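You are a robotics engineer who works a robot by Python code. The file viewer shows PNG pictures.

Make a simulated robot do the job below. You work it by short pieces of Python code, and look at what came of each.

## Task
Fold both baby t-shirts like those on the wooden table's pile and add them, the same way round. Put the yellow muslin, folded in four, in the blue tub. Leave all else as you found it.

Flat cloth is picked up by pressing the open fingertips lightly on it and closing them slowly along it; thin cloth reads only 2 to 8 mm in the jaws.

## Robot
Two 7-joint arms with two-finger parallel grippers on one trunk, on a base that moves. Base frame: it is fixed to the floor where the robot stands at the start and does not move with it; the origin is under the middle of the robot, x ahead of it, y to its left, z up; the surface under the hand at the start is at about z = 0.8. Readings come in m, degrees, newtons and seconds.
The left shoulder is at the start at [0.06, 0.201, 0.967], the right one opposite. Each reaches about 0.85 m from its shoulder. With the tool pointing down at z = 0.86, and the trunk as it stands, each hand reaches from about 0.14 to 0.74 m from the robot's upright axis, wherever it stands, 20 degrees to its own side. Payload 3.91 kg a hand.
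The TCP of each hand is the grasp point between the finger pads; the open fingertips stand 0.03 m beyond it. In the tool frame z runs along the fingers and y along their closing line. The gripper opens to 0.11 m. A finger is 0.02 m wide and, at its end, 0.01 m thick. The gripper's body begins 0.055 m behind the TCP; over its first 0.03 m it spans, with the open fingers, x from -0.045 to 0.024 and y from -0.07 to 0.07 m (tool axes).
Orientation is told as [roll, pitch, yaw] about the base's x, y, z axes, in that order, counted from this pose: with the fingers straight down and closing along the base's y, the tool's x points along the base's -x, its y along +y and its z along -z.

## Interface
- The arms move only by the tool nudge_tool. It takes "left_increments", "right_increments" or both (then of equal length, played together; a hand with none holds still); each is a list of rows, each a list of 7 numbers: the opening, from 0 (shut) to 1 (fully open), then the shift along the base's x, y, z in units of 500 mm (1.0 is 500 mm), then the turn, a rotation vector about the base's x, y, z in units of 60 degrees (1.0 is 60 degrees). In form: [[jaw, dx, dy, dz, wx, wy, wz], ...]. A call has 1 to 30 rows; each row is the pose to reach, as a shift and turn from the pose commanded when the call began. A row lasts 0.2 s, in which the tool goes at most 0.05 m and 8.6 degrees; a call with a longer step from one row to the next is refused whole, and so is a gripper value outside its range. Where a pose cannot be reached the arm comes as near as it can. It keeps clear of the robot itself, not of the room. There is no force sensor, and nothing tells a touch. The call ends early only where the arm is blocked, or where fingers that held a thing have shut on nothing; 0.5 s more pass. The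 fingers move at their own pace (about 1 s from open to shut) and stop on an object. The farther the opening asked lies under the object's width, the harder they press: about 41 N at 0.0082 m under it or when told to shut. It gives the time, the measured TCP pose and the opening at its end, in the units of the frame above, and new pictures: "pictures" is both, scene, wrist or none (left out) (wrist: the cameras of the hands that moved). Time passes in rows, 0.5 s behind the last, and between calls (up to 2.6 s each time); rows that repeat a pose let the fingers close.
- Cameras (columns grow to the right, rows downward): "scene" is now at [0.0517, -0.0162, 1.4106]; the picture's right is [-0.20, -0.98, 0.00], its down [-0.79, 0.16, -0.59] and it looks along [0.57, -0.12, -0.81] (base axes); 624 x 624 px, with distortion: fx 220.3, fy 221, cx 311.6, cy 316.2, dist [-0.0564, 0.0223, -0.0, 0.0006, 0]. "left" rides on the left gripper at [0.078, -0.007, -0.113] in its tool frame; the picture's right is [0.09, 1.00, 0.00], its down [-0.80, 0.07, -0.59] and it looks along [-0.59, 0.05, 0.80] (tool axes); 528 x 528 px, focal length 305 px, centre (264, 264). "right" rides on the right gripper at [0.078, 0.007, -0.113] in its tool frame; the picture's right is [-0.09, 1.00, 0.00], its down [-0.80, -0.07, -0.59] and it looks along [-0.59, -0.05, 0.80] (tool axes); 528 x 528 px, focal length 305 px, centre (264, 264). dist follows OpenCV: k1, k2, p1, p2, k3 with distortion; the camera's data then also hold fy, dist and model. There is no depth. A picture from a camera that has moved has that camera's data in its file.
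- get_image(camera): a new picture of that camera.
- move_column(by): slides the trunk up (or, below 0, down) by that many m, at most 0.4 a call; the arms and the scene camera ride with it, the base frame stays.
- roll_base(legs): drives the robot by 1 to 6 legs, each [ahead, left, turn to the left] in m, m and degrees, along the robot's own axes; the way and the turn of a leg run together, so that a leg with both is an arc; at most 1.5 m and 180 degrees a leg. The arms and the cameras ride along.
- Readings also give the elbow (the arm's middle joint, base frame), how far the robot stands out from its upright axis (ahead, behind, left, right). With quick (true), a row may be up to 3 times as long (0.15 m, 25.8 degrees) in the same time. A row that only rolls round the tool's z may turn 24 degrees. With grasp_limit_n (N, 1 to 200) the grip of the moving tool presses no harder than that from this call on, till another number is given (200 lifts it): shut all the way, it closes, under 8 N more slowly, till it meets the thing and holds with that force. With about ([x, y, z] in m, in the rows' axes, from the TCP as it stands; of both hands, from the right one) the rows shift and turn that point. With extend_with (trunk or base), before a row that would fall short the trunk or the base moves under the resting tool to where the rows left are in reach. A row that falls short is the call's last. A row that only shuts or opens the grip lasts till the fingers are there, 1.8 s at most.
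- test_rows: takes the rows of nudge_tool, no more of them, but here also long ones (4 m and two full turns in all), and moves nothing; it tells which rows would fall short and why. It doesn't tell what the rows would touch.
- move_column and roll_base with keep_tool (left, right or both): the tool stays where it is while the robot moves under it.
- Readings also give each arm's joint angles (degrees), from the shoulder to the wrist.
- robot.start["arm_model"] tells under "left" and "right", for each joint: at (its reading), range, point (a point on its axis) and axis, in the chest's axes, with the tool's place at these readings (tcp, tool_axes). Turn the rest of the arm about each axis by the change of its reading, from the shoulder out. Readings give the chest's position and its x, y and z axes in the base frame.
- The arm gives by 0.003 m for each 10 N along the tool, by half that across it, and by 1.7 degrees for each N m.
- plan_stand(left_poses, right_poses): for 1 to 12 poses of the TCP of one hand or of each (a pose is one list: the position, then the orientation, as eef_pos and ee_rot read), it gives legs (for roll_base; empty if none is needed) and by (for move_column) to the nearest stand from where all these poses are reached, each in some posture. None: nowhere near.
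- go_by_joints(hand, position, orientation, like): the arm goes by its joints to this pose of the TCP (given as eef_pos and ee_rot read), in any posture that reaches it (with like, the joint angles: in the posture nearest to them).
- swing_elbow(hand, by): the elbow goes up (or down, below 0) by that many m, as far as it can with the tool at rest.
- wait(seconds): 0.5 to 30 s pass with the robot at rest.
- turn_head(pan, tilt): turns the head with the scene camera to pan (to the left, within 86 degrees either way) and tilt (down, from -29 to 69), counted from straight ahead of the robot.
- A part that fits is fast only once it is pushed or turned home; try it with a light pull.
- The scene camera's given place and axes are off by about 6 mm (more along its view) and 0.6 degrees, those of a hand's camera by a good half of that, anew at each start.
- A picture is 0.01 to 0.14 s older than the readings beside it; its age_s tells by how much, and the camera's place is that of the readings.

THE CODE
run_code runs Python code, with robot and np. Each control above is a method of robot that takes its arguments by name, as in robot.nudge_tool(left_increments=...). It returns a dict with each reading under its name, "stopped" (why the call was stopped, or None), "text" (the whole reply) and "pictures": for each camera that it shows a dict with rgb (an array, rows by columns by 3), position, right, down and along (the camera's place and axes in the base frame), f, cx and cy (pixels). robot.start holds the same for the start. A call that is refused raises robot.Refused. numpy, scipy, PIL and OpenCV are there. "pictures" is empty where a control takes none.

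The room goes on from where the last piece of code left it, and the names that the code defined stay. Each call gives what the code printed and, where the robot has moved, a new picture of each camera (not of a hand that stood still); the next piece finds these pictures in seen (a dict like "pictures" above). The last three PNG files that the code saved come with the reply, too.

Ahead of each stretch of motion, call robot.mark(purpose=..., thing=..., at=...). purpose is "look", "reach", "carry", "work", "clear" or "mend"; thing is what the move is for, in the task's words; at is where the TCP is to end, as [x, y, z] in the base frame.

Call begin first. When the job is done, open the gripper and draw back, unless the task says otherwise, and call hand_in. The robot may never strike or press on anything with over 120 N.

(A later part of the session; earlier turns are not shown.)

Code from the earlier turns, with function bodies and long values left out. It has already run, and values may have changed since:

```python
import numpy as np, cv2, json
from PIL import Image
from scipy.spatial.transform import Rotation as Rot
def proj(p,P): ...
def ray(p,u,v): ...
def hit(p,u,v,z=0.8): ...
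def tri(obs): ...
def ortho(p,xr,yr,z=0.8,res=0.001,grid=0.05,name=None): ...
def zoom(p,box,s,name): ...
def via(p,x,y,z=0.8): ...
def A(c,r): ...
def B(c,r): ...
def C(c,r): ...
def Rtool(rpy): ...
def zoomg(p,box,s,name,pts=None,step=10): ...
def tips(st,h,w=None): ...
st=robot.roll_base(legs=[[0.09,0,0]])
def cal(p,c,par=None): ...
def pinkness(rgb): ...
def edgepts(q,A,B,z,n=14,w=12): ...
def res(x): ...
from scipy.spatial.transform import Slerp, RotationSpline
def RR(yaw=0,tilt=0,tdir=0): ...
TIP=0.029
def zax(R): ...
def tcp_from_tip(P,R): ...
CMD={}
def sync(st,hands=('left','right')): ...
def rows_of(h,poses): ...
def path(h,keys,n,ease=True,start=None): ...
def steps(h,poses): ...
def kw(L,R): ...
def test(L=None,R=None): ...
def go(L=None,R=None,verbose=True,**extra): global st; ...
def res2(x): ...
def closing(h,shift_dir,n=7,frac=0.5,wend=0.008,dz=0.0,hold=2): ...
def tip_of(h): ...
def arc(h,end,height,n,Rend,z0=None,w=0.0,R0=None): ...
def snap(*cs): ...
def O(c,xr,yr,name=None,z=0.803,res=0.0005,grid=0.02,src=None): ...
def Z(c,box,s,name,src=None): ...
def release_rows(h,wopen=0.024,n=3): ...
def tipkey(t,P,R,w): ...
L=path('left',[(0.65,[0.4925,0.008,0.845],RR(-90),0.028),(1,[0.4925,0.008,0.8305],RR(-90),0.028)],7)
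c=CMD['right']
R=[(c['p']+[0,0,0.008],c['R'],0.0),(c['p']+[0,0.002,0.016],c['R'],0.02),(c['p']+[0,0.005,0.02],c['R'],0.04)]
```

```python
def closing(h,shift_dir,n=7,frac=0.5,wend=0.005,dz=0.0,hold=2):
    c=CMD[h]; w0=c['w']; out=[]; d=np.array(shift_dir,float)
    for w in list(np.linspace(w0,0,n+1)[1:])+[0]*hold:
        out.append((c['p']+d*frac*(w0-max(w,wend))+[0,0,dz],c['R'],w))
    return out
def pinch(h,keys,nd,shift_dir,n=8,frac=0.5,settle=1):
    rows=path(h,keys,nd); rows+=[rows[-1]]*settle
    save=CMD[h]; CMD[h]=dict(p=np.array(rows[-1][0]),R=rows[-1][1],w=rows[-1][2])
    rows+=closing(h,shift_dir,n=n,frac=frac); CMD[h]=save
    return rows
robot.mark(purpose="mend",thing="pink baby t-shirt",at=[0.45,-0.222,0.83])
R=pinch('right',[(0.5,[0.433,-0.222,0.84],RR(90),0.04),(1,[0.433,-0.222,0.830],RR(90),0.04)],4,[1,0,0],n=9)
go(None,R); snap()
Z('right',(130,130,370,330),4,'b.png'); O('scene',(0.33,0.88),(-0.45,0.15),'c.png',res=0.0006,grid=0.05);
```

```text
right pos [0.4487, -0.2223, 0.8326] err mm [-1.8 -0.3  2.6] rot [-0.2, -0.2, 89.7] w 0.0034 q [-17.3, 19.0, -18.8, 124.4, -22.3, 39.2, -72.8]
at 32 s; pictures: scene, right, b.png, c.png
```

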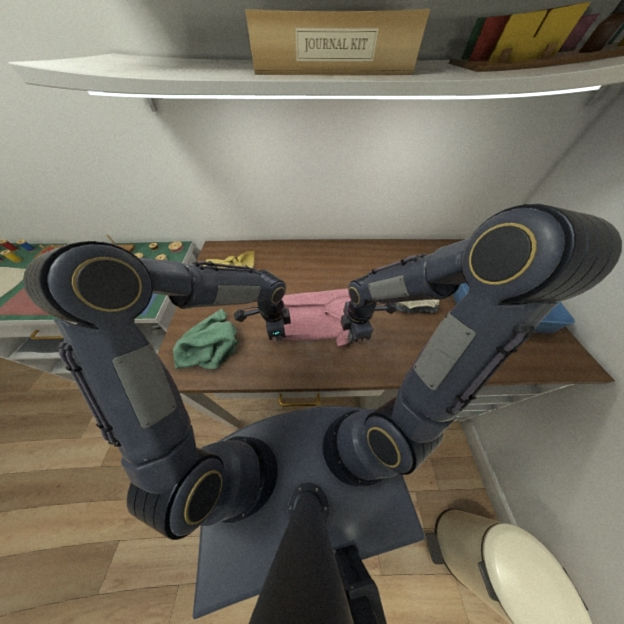

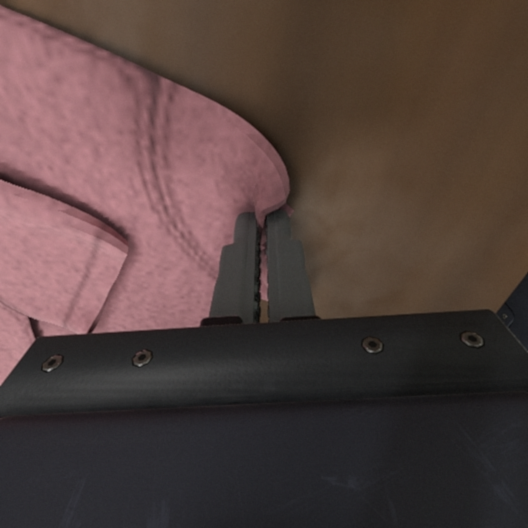

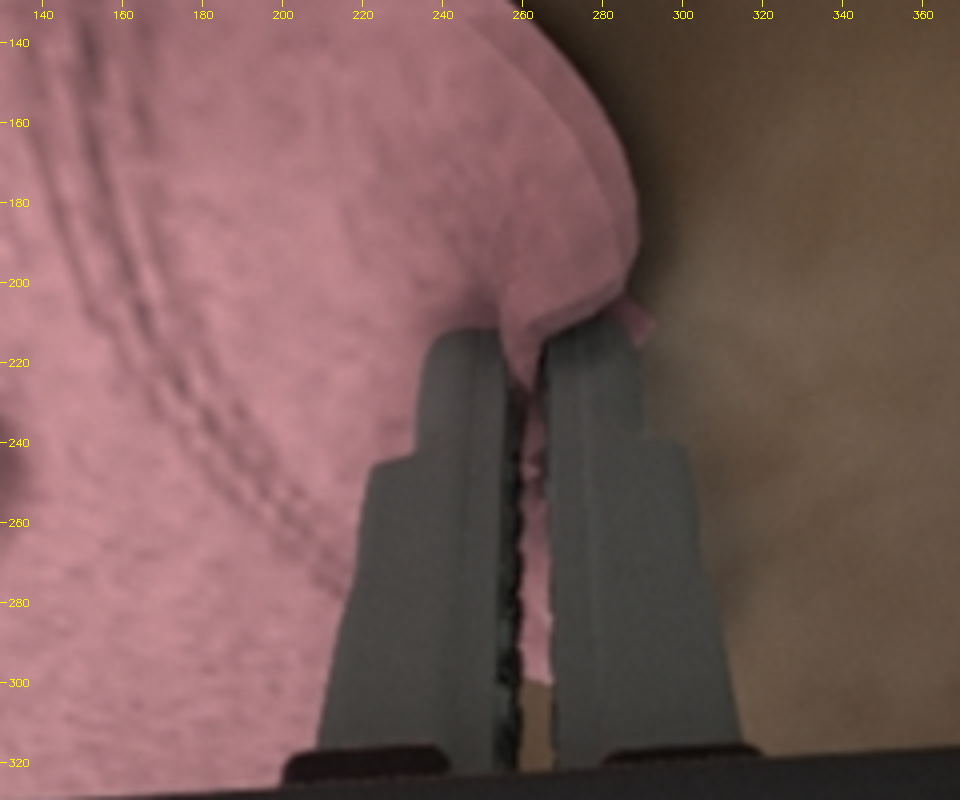

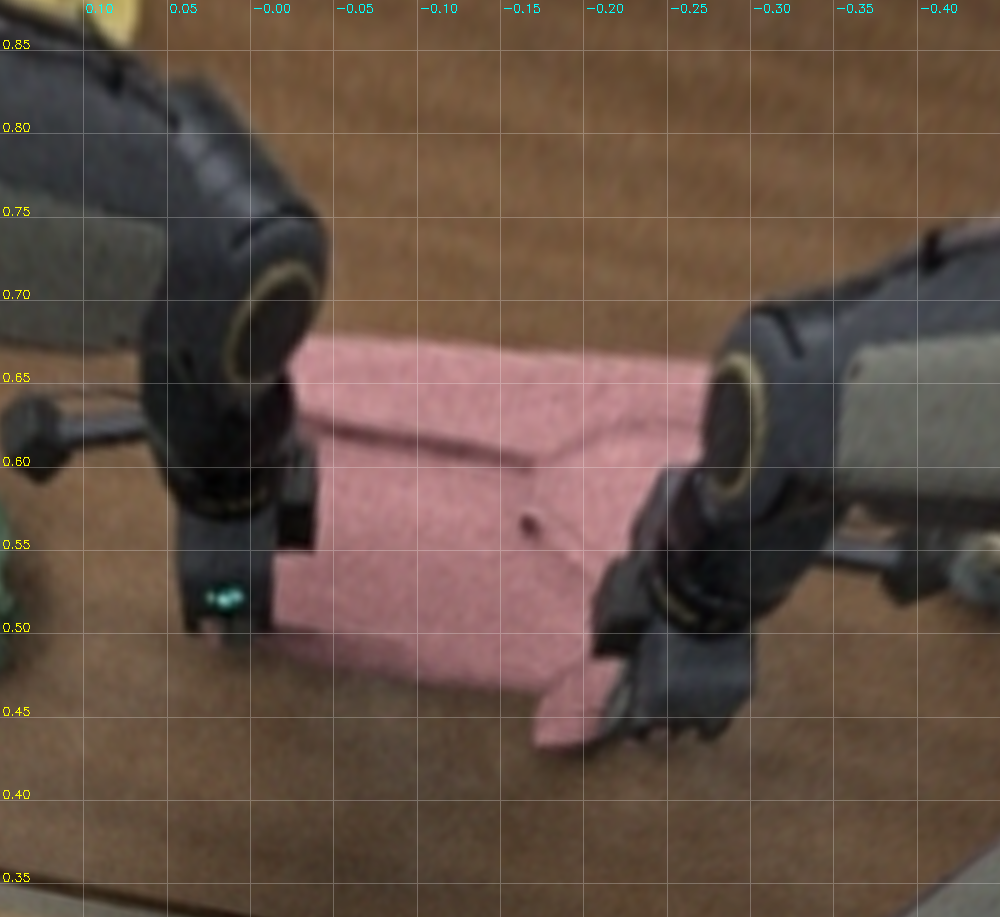

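```python
L=arc('left',[0.563,0.007,0.812],0.024,11,RR(-90),z0=0.804)
R=arc('right',[0.588,-0.225,0.817],0.055,11,RR(90),z0=0.804)
robot.mark(purpose="work",thing="pink baby t-shirt",at=list(map(float,R[-1][0])))
go(L,R); snap()
a=O('left',(0.46,0.72),(-0.12,0.08),res=0.0004); b=O('right',(0.46,0.72),(-0.36,-0.1),res=0.0004,z=0.807)
Image.fromarray(np.hstack([a,b])).save('b.png'); O('scene',(0.33,0.88),(-0.45,0.15),'c.png',res=0.0006,grid=0.05);
```

```text
left pos [0.5614, 0.007, 0.8424] err mm [-1.6  0.   1.4] rot [-0.2, 0.0, -89.9] w 0.0032 q [-22.1, 46.1, 7.5, 90.4, -27.8, 56.9, -44.0]
right pos [0.5861, -0.2247, 0.8471] err mm [-1.9  0.3  1.1] rot [0.0, -0.2, 90.1] w 0.0034 q [-11.4, 34.3, -14.3, 94.6, -15.1, 52.5, -81.5]
at 35 s; pictures: scene, right, left, b.png, c.png
```

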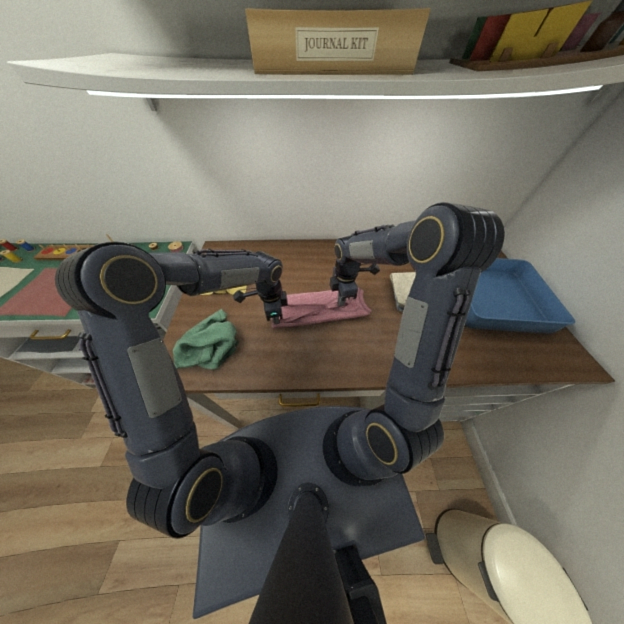

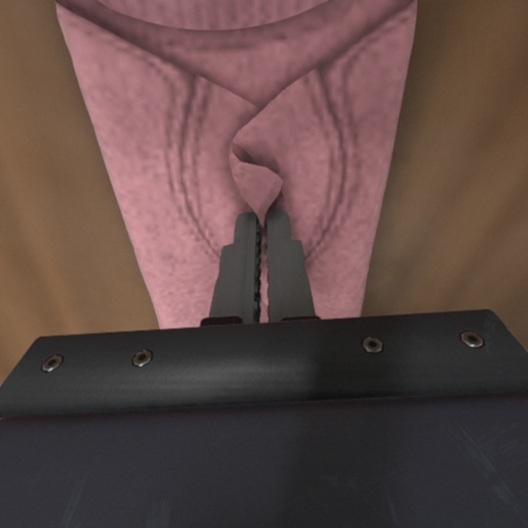

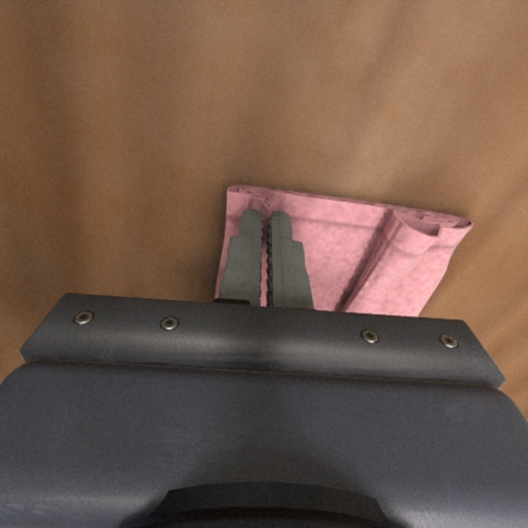

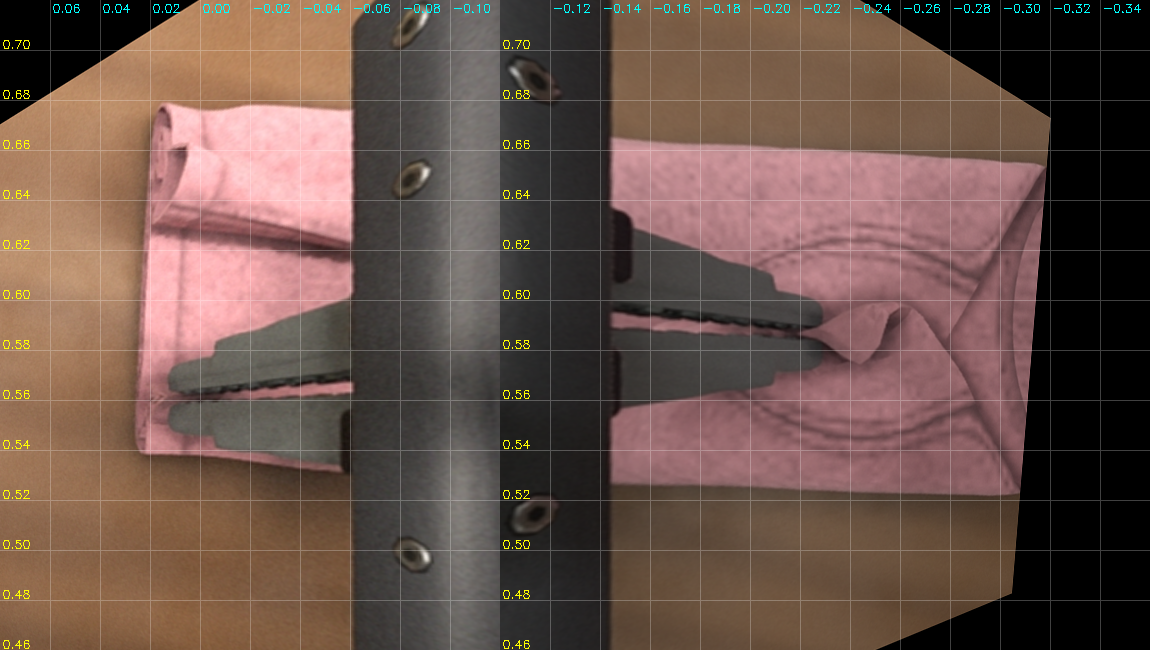

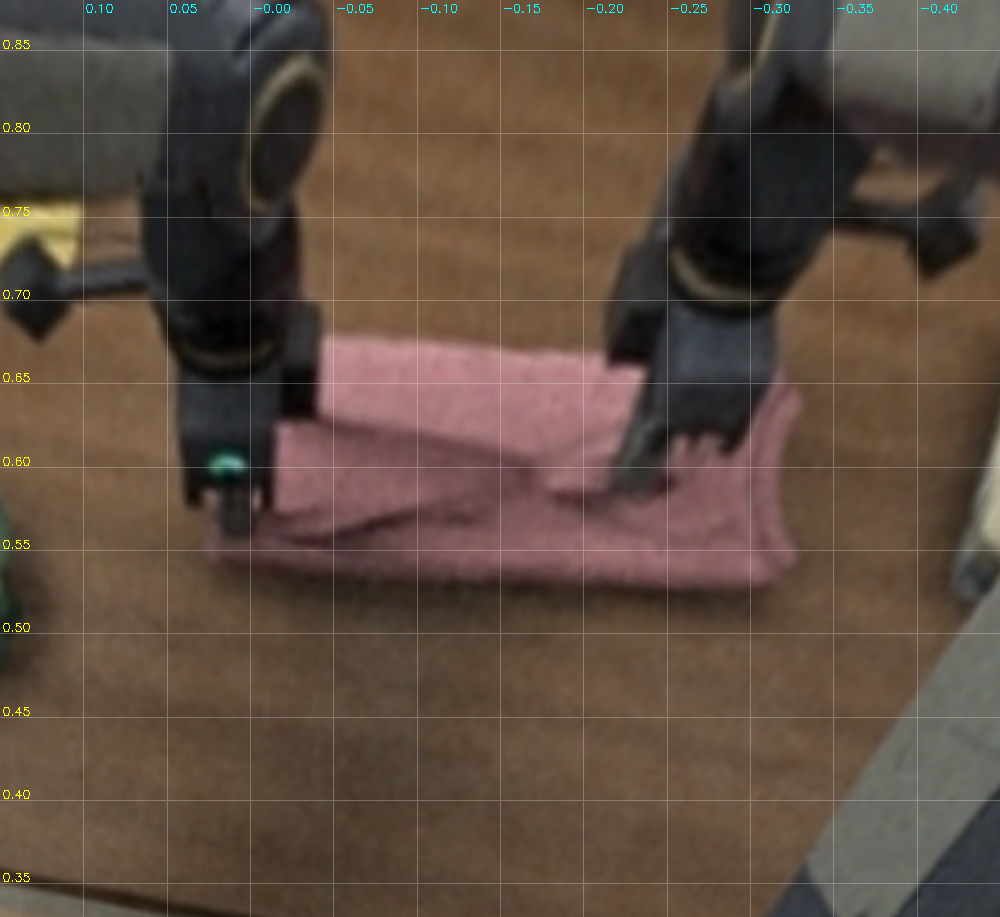

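```python
def release_sweep(h,d,zs,length,wopen=0.026,n=9,tilt=8,rise=0.045):
    """open with the trailing finger still, then brush along d with that finger at TCP height zs (vertical hand), and rise"""
    c=CMD[h]; d=np.array(d,float); tdir=np.degrees(np.arctan2(d[1],d[0]))
    rows=[(c['p']+d*(wopen*i/2-0.004)/2,c['R'],wopen*i/2) for i in(1,2)]
    R1=RR(0,tilt,tdir)*c['R']
    t0=tip_of(h)-d*0.002
    def pose(s,z):   # trailing pad's tip at t0+d*s, height z
        P=t0+d*s; P[2]=z-TIP
        y=R1.apply([0,1,0.]); y=y if y@d>0 else -y
        return tcp_from_tip(P+y*wopen/2,R1)
    keys=[(0.2,pose(0.008,zs),R1,wopen),(0.7,pose(length,zs),R1,wopen),(1,pose(length+0.015,zs+rise),R1,wopen)]
    return rows+path(h,keys,n+3,start=rows[-1],ease=False)
L=release_sweep('left',[1,0,0],0.8392,0.036,wopen=0.022)
R=release_sweep('right',[1,0,0],0.845,0.068)
print(steps('left',L),steps('right',R))
robot.mark(purpose="clear",thing="pink baby t-shirt",at=list(map(float,R[-1][0])))
go(L,R); snap()
a=O('left',(0.46,0.72),(-0.12,0.08),res=0.0004); b=O('right',(0.46,0.72),(-0.36,-0.1),res=0.0004,z=0.807)
Image.fromarray(np.hstack([a,b])).save('b.png'); O('scene',(0.33,0.88),(-0.45,0.15),'c.png',res=0.0006,grid=0.05);
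```

```text
(0.0179, np.float64(3.33)) (0.0177, np.float64(3.33))
left pos [0.6178, 0.0073, 0.8868] err mm [-1.1  0.3  1.4] rot [7.7, 0.0, -89.9] w 0.0222 q [-23.1, 45.4, 6.5, 81.7, -30.6, 59.3, -46.1]
right pos [0.6762, -0.2248, 0.8925] err mm [-1.6  0.2  1. ] rot [-8.0, -0.2, 90.1] w 0.0255 q [-11.1, 39.4, -13.8, 76.5, -13.2, 57.4, -84.2]
at 38 s; pictures: scene, right, left, b.png, c.png
```

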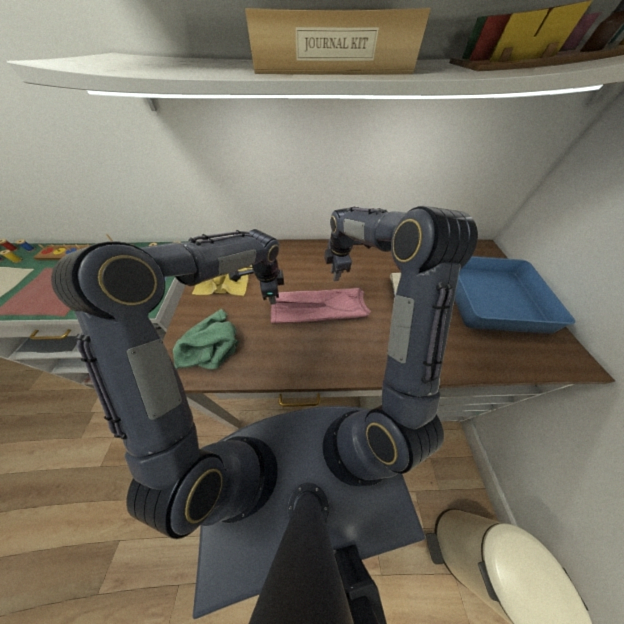

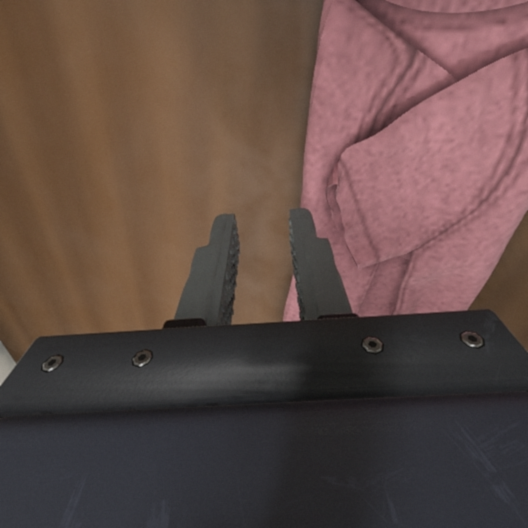

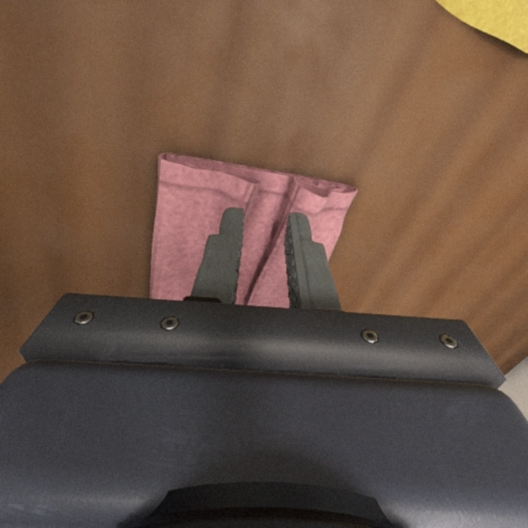

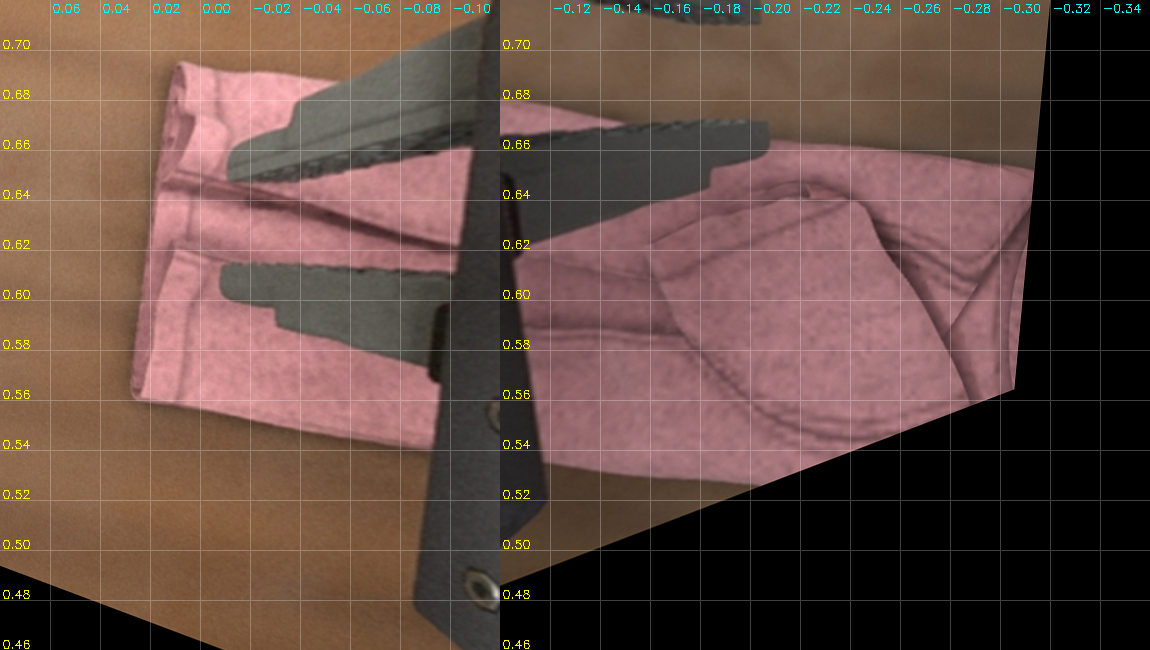

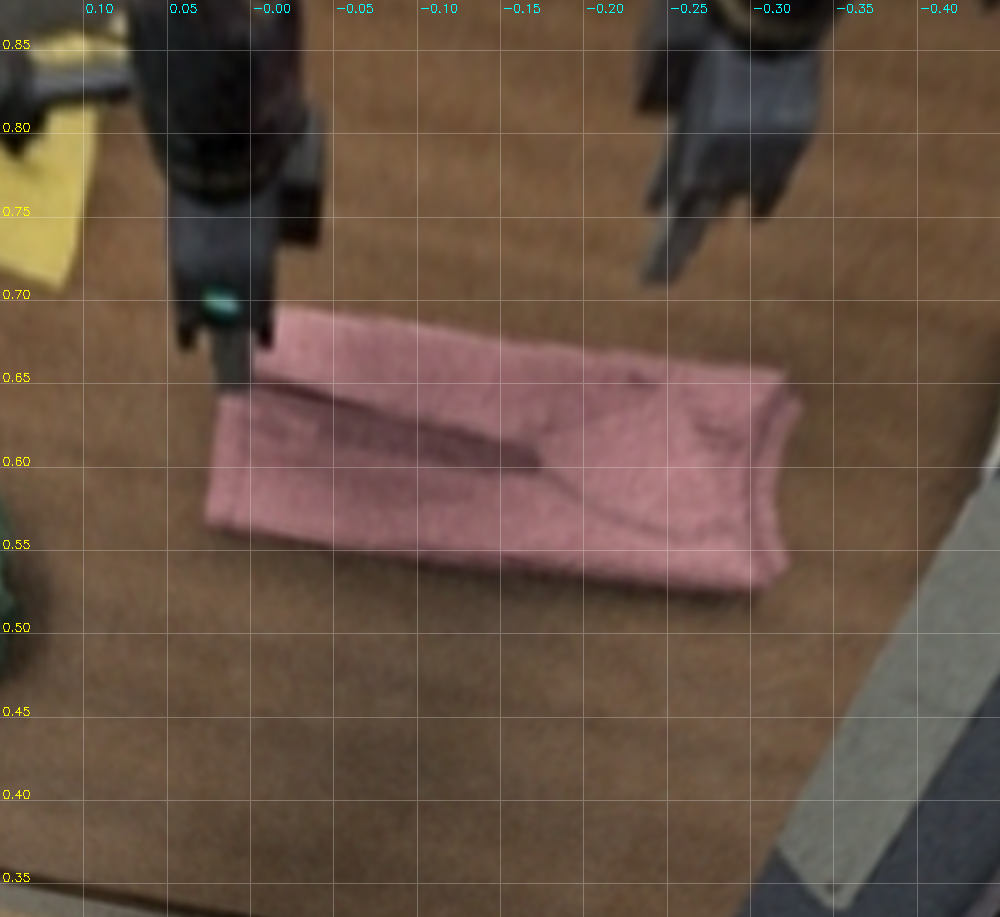

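```python
u=np.array([-0.111,-0.994,0]); v=np.array([0.994,-0.111,0]); ya=-6.4
Hn=np.array([0.558,0.026,0]); Hf=np.array([0.691,0.008,0])
def zz(P,z): P=np.array(P,float); P[2]=z; return P
N=Hn+0.018*v+0.026*u; F=Hf-0.018*v+0.026*u
print(N,F)
def trial(RL,RRt,RLe=None,RRe=None):
    RLe=RLe or RL; RRe=RRe or RRt
    out=[]
    for h,P,Ra,Re in(('left',N,RL,RLe),('right',F,RRt,RRe)):
        sl=Slerp([0,1],Rot.concatenate([Ra,Re]))
        rows=[]
        if h=='left': rows+=[(tcp_from_tip(zz(P,0.86),Ra),Ra,0.04)]*2
        else: rows+=[(CMD[h]['p'],Ra,0.04),(tcp_from_tip(zz(P,0.86),Ra),Ra,0.04)]
        rows.append((tcp_from_tip(zz(P,0.81),Ra),Ra,0.04))
        for s in np.linspace(0,1,7)[1:]:
            rows.append((tcp_from_tip(zz(P+u*(0.017+0.26*(0.5-0.5*np.cos(np.pi*s))),0.815+0.1*np.sin(np.pi*s)),sl(s)),sl(s),0.04))
        rows.append((rows[-1][0]+u*0.05,Re,0.04))
        out.append(rows)
    print(robot.test_rows(**kw(*out))['text'])
trial(RR(ya,35,ya),RR(ya,8,ya+180))
trial(RR(ya,28,ya),RR(ya,15,ya+180))
trial(RR(ya,15,ya),RR(ya+179.9,10,ya+180))
```

```text
[ 0.573  -0.0018  0.    ] [ 0.6702 -0.0158  0.    ]
every row is in reach
left hand would fall short: row 6, 7 (row 6: the arm would meet the other arm; short by 0.061 m and 0.0 degrees; another posture of the arm reaches the last pose; with extend_with the robot looks for a place from which the rows are in reach)
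left hand would fall short: row 7, 8 (row 7: the arm would meet the other arm; short by 0.014 m and 0.0 degrees; another posture of the arm reaches the last pose; with extend_with the robot looks for a place from which the rows are in reach)
at 38 s; pictures: scene
```

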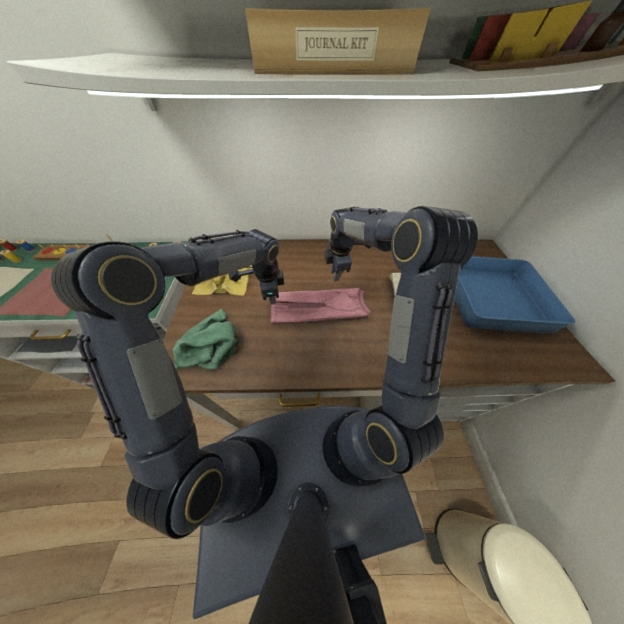

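```python
RLh=RR(ya,35,ya); RRh=RR(ya,8,ya+180)
N=Hn+0.025*v+0.027*u; F=Hf-0.017*v+0.027*u
L=path('left',[tipkey(0.75,zz(N,0.85),RLh,0.04),tipkey(1,zz(N,0.83),RLh,0.04)],20)
R=path('right',[tipkey(0.45,[0.69,-0.14,0.87],RR(42,2,ya+180),0.035),tipkey(0.85,zz(F+0.015*u,0.85),RR(0,8,ya+180),0.04),tipkey(1,zz(F,0.83),RRh,0.04)],20)
test(L,R)
# margin check for the later arc with the left hand also leaning back along the strip
trial(RLh,RRh,RR(0,20,ya-90)*RLh,RR(0,8,ya-90)*RRh)
```

```text
left max step (0.0055, np.float64(7.14))
right max step (0.0196, np.float64(6.59))
every row is in reach
every row is in reach
at 38 s; pictures: scene
```

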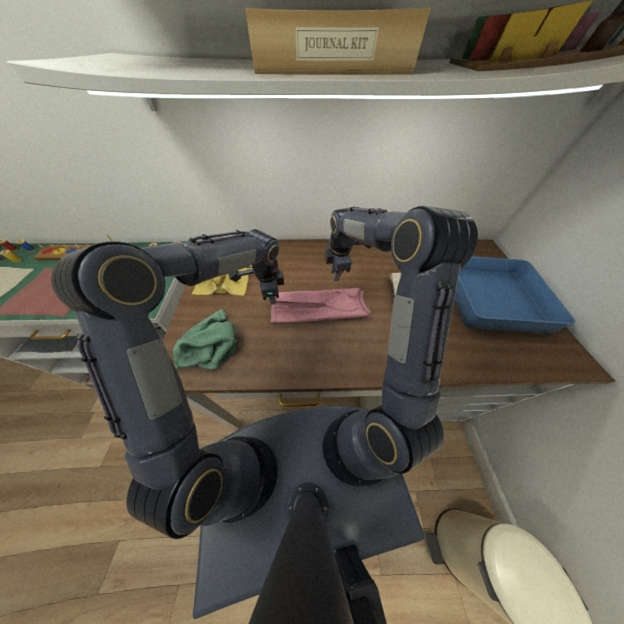

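```python
robot.mark(purpose="reach",thing="pink baby t-shirt",at=list(map(float,R[-1][0])))
go(L,R); snap(); print(st['left_elbow'],st['right_elbow'])
a=O('left',(0.52,0.74),(-0.1,0.08),res=0.0003,z=0.808); b=O('right',(0.52,0.74),(-0.1,0.08),res=0.0003,z=0.808)
Image.fromarray(np.hstack([a,b])).save('b.png')
```

```text
left pos [0.5614, -0.0011, 0.855] err mm [-1.9  0.7  1.2] rot [0.0, -35.0, -6.3] w 0.0403 q [-66.5, 46.5, -41.4, 114.8, -29.7, 8.1, 56.6]
right pos [0.6729, -0.0169, 0.8594] err mm [-2.2  0.5  0.7] rot [-0.1, 8.2, -6.6] w 0.0395 q [-31.5, 64.9, -27.1, 51.6, 8.6, 80.2, 21.7]
[0.25, 0.07, 1.263] [0.413, -0.101, 1.157]
at 42 s; pictures: scene, right, left, b.png
```

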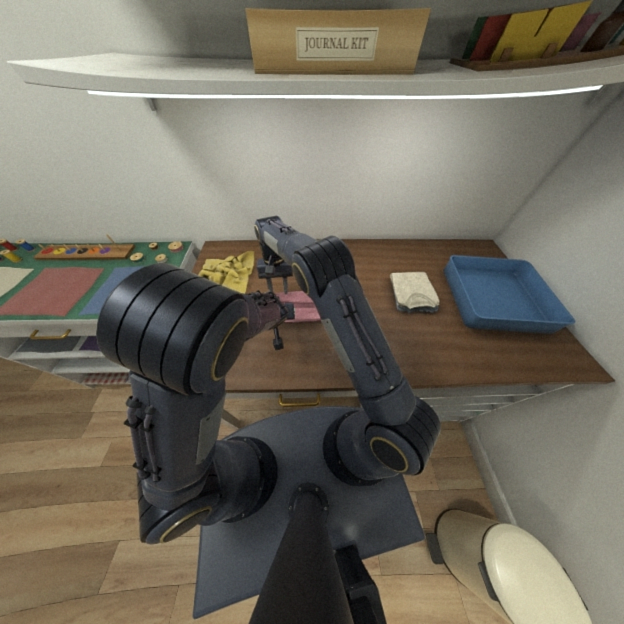

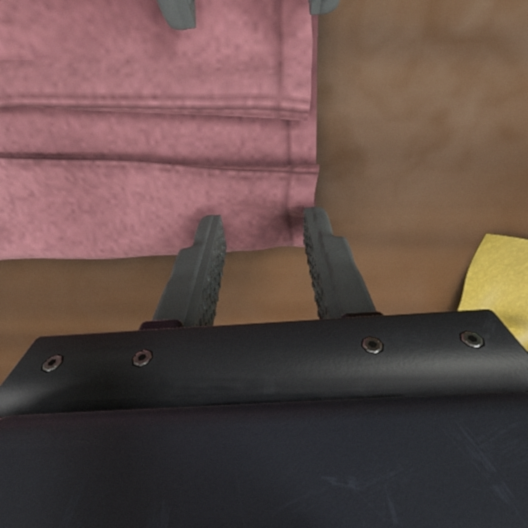

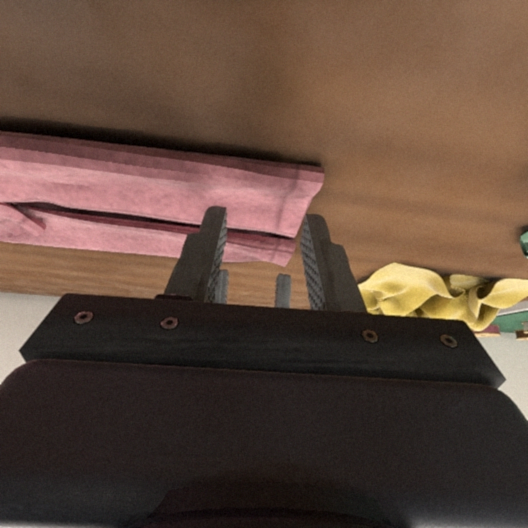

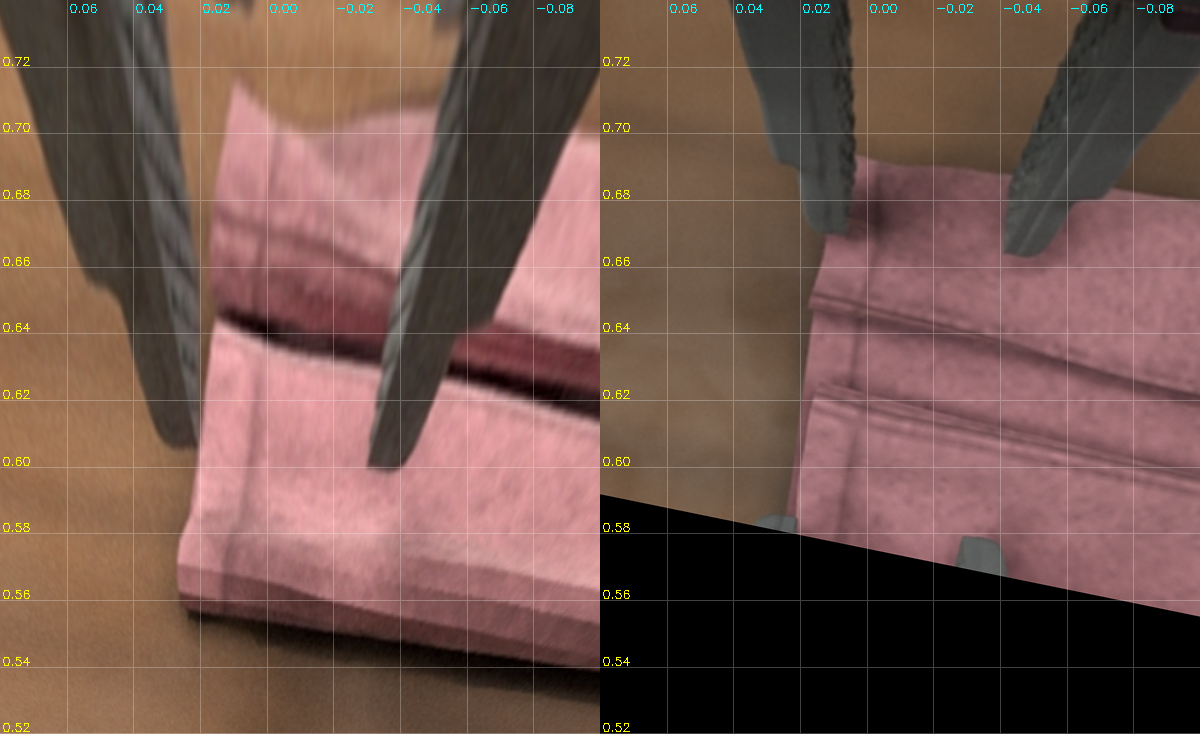

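```python
N2=N+0.002*u+0.001*v; F2=F+0.001*u+0.002*v
L=path('left',[tipkey(1,zz(N2,0.8085),RLh,0.04)],4)
R=path('right',[tipkey(1,zz(F2,0.805),RRh,0.04)],4)
robot.mark(purpose="reach",thing="pink baby t-shirt",at=list(map(float,R[-1][0])))
go(L,R);
```

```text
left pos [0.5625, -0.0037, 0.8343] err mm [-1.6  0.2  2. ] rot [0.1, -35.0, -6.4] w 0.0391 q [-66.2, 50.8, -42.0, 114.8, -28.8, 4.4, 57.8]
right pos [0.6753, -0.0181, 0.8359] err mm [-1.7  0.5  2.2] rot [0.1, 8.1, -6.6] w 0.0395 q [-31.1, 67.1, -28.3, 52.2, 10.3, 77.6, 20.5]
at 44 s; pictures: scene, right, left
```

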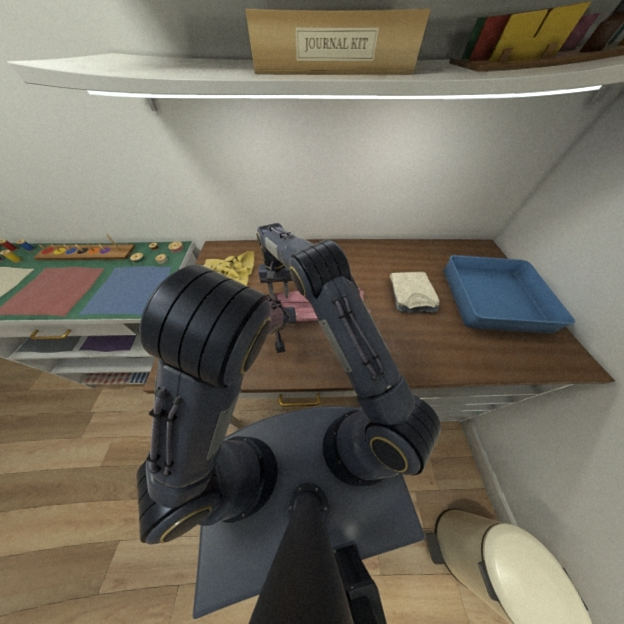

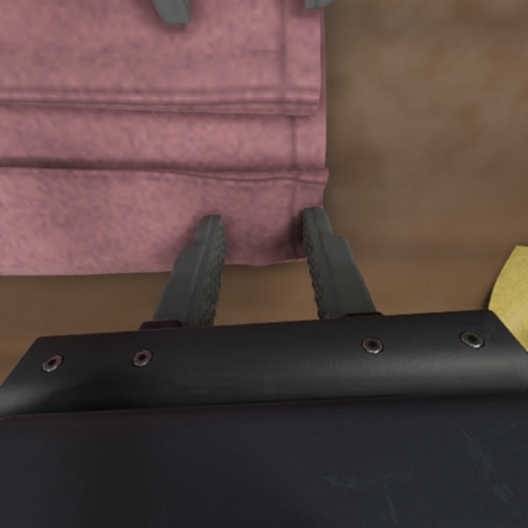

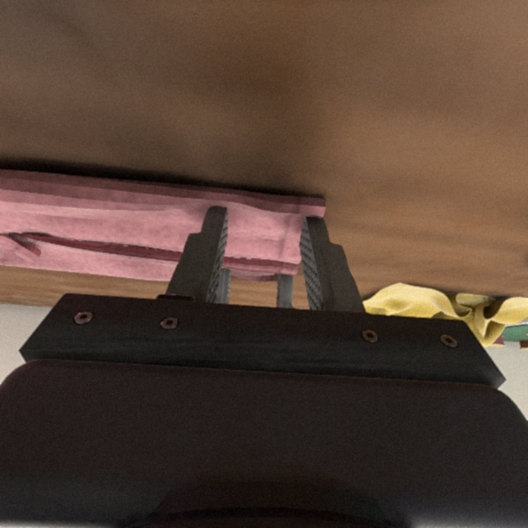

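```python
Lc=closing('left',u,n=9,dz=-0.001); Rc=closing('right',u,n=9,dz=-0.0006)
sv=dict(CMD)
for h,q in(('left',Lc),('right',Rc)): CMD[h]=dict(p=np.array(q[-1][0]),R=q[-1][1],w=0)
RLe=RR(0,20,ya-90)*RLh; RRe=RR(0,8,ya-90)*RRh
La=arc('left',zz(tip_of('left')+u*0.240,0.833),0.085,18,RLe,z0=0.811); Ra=arc('right',zz(tip_of('right')+u*0.240,0.828),0.085,18,RRe,z0=0.807)
CMD.update(sv)
ext=lambda q:q+[(q[-1][0]+u*0.03,q[-1][1],0.02),(q[-1][0]+u*0.065,q[-1][1],0.02),(q[-1][0]+u*0.07+[0,0,0.04],q[-1][1],0.02)]
t=robot.test_rows(**kw(ext([Lc[-1]]+La),ext([Rc[-1]]+Ra)))['text']; print(t)
if t.startswith('every'):
    robot.mark(purpose="work",thing="pink baby t-shirt",at=list(map(float,Rc[-1][0])))
    go(Lc,Rc); snap(); Z('left',(150,130,390,320),4,'a.png'); Z('right',(150,0,390,320),3,'b.png')
```

```text
every row is in reach
left pos [0.5608, -0.0206, 0.8344] err mm [-1.4  0.7  3.1] rot [0.2, -35.4, -6.5] w 0.0067 q [-68.1, 52.4, -41.7, 113.3, -27.5, 5.5, 58.9]
right pos [0.6736, -0.0352, 0.8364] err mm [-1.5  0.8  3.3] rot [0.1, 8.2, -6.6] w 0.0072 q [-30.2, 65.3, -28.5, 54.8, 9.9, 76.5, 18.9]
at 51 s; pictures: scene, right, left, a.png, b.png
```

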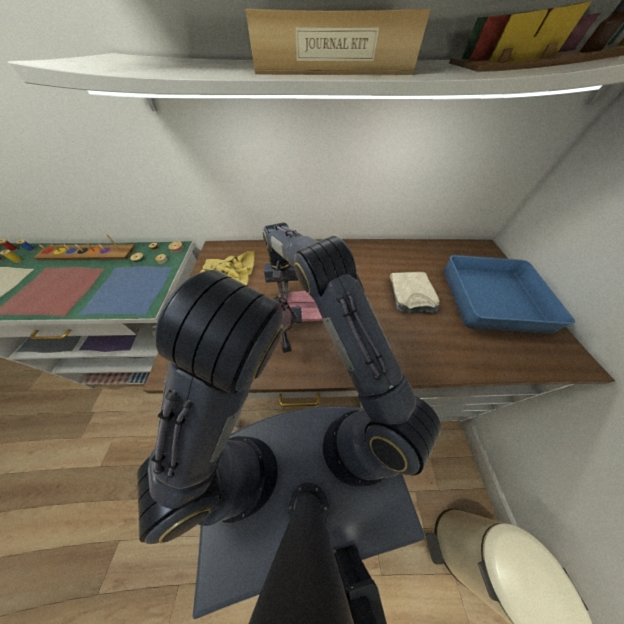

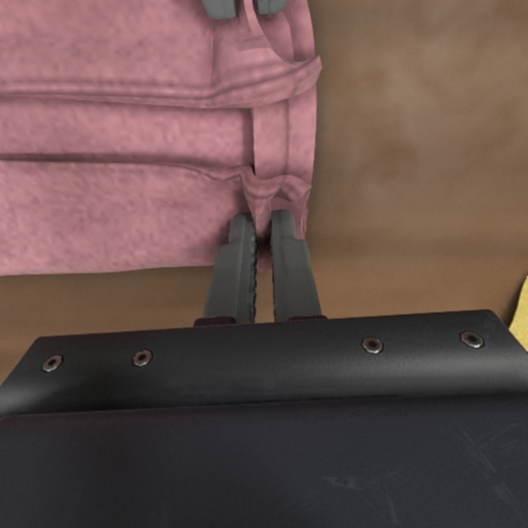

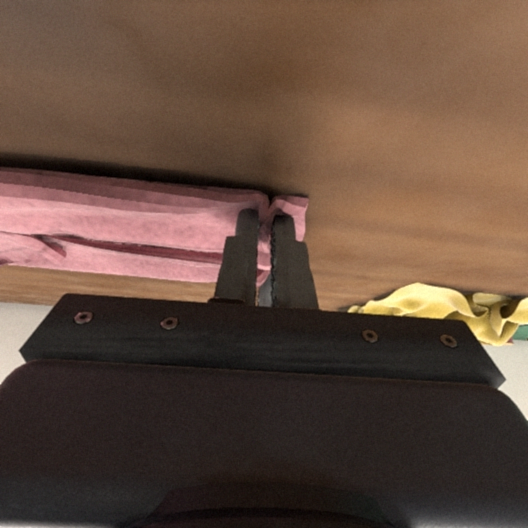

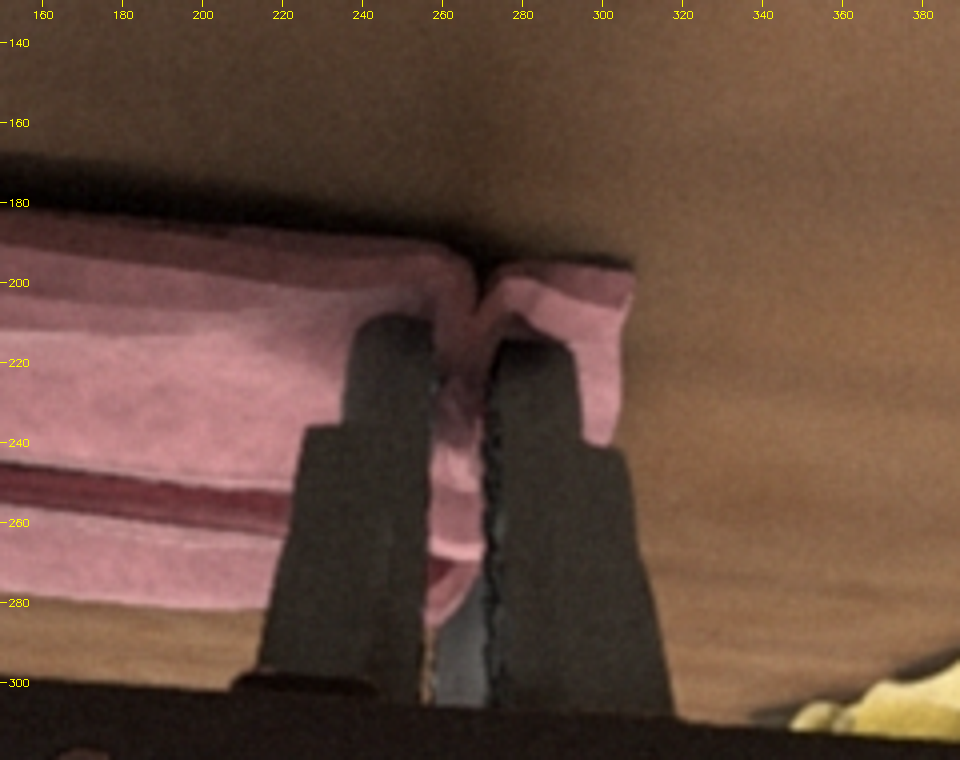

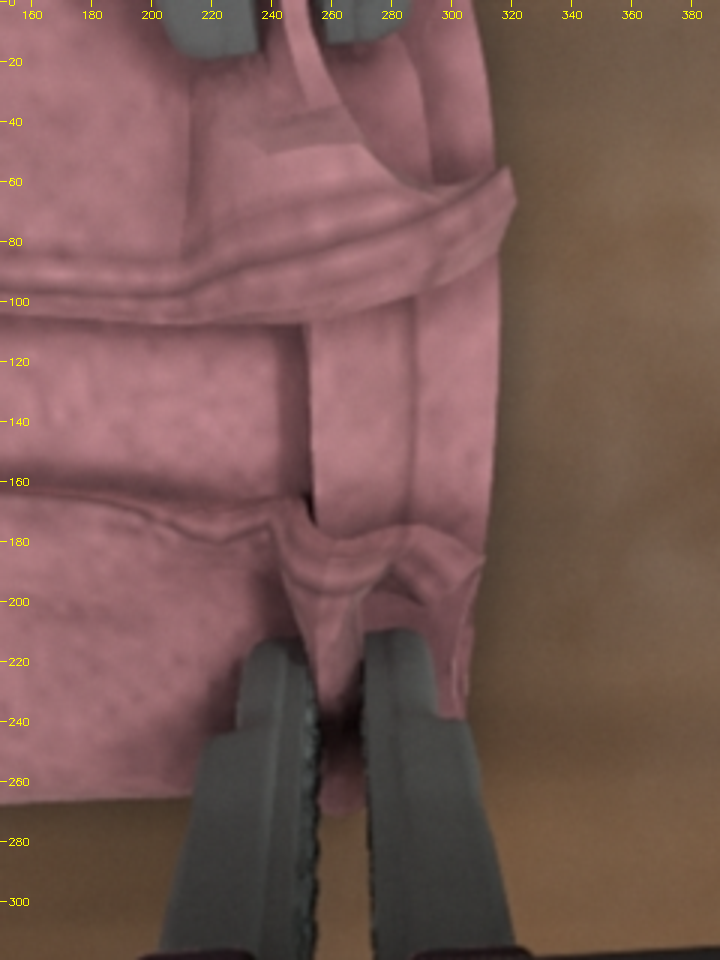

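```python
La=arc('left',zz(tip_of('left')+u*0.238,0.833),0.085,18,RLe,z0=0.811); Ra=arc('right',zz(tip_of('right')+u*0.238,0.828),0.085,18,RRe,z0=0.807)
print(steps('left',La),steps('right',Ra))
robot.mark(purpose="work",thing="pink baby t-shirt",at=list(map(float,Ra[-1][0])))
go(La,Ra); snap(); print(st['left_elbow'],st['right_elbow'],st['time'])
O('right',(0.48,0.72),(-0.38,-0.1),'b.png',res=0.0003,z=0.815);
```

```text
(0.0223, np.float64(1.36)) (0.0226, np.float64(0.54))
left pos [0.5347, -0.25, 0.8563] err mm [-1.9 -0.2  1. ] rot [-23.8, -32.7, 7.2] w 0.0063 q [-72.3, 62.6, -27.5, 87.7, -13.2, 13.8, 69.5]
right pos [0.6472, -0.2693, 0.8572] err mm [-1.9 -0.7  0.8] rot [-7.9, 8.1, -7.5] w 0.0072 q [-18.4, 50.8, -36.3, 69.1, -0.5, 72.1, 0.7]
[0.243, -0.014, 1.211] [0.4, -0.197, 1.196] 55.6
at 56 s; pictures: scene, right, left, b.png
```

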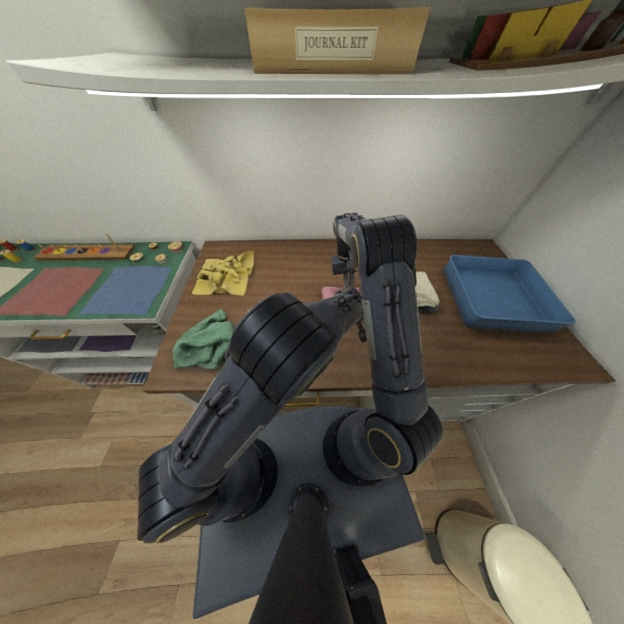

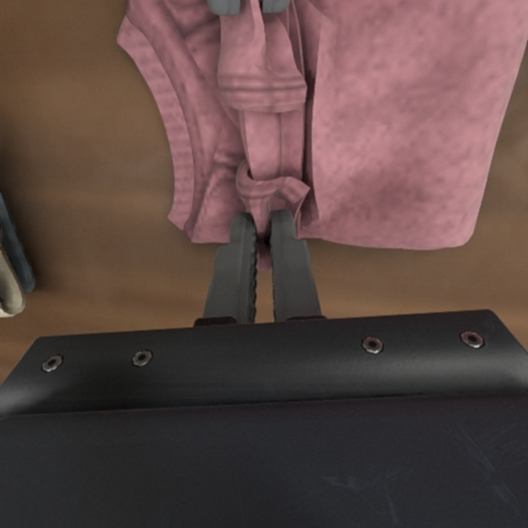

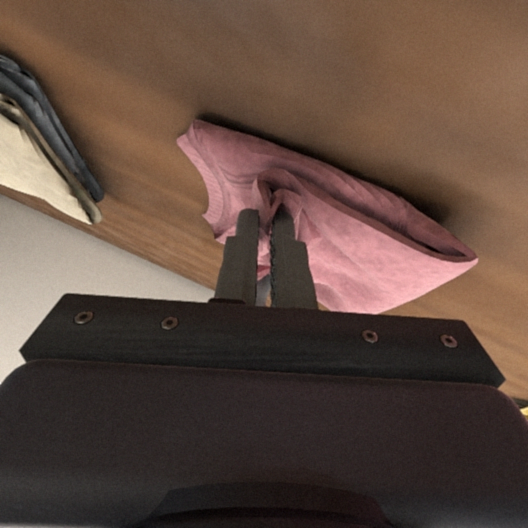

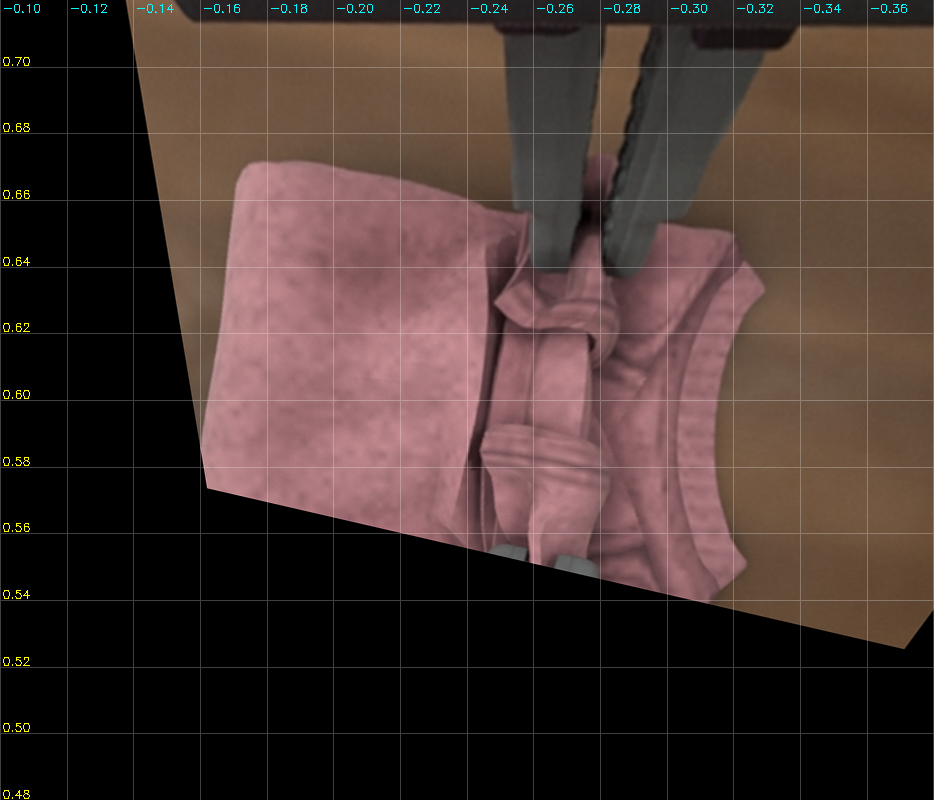

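```python
Z('left',(160,100,500,330),4,'a.png'); Z('right',(150,0,390,280),4,'b.png')
```

```text
at 56 s; pictures: a.png, b.png
```

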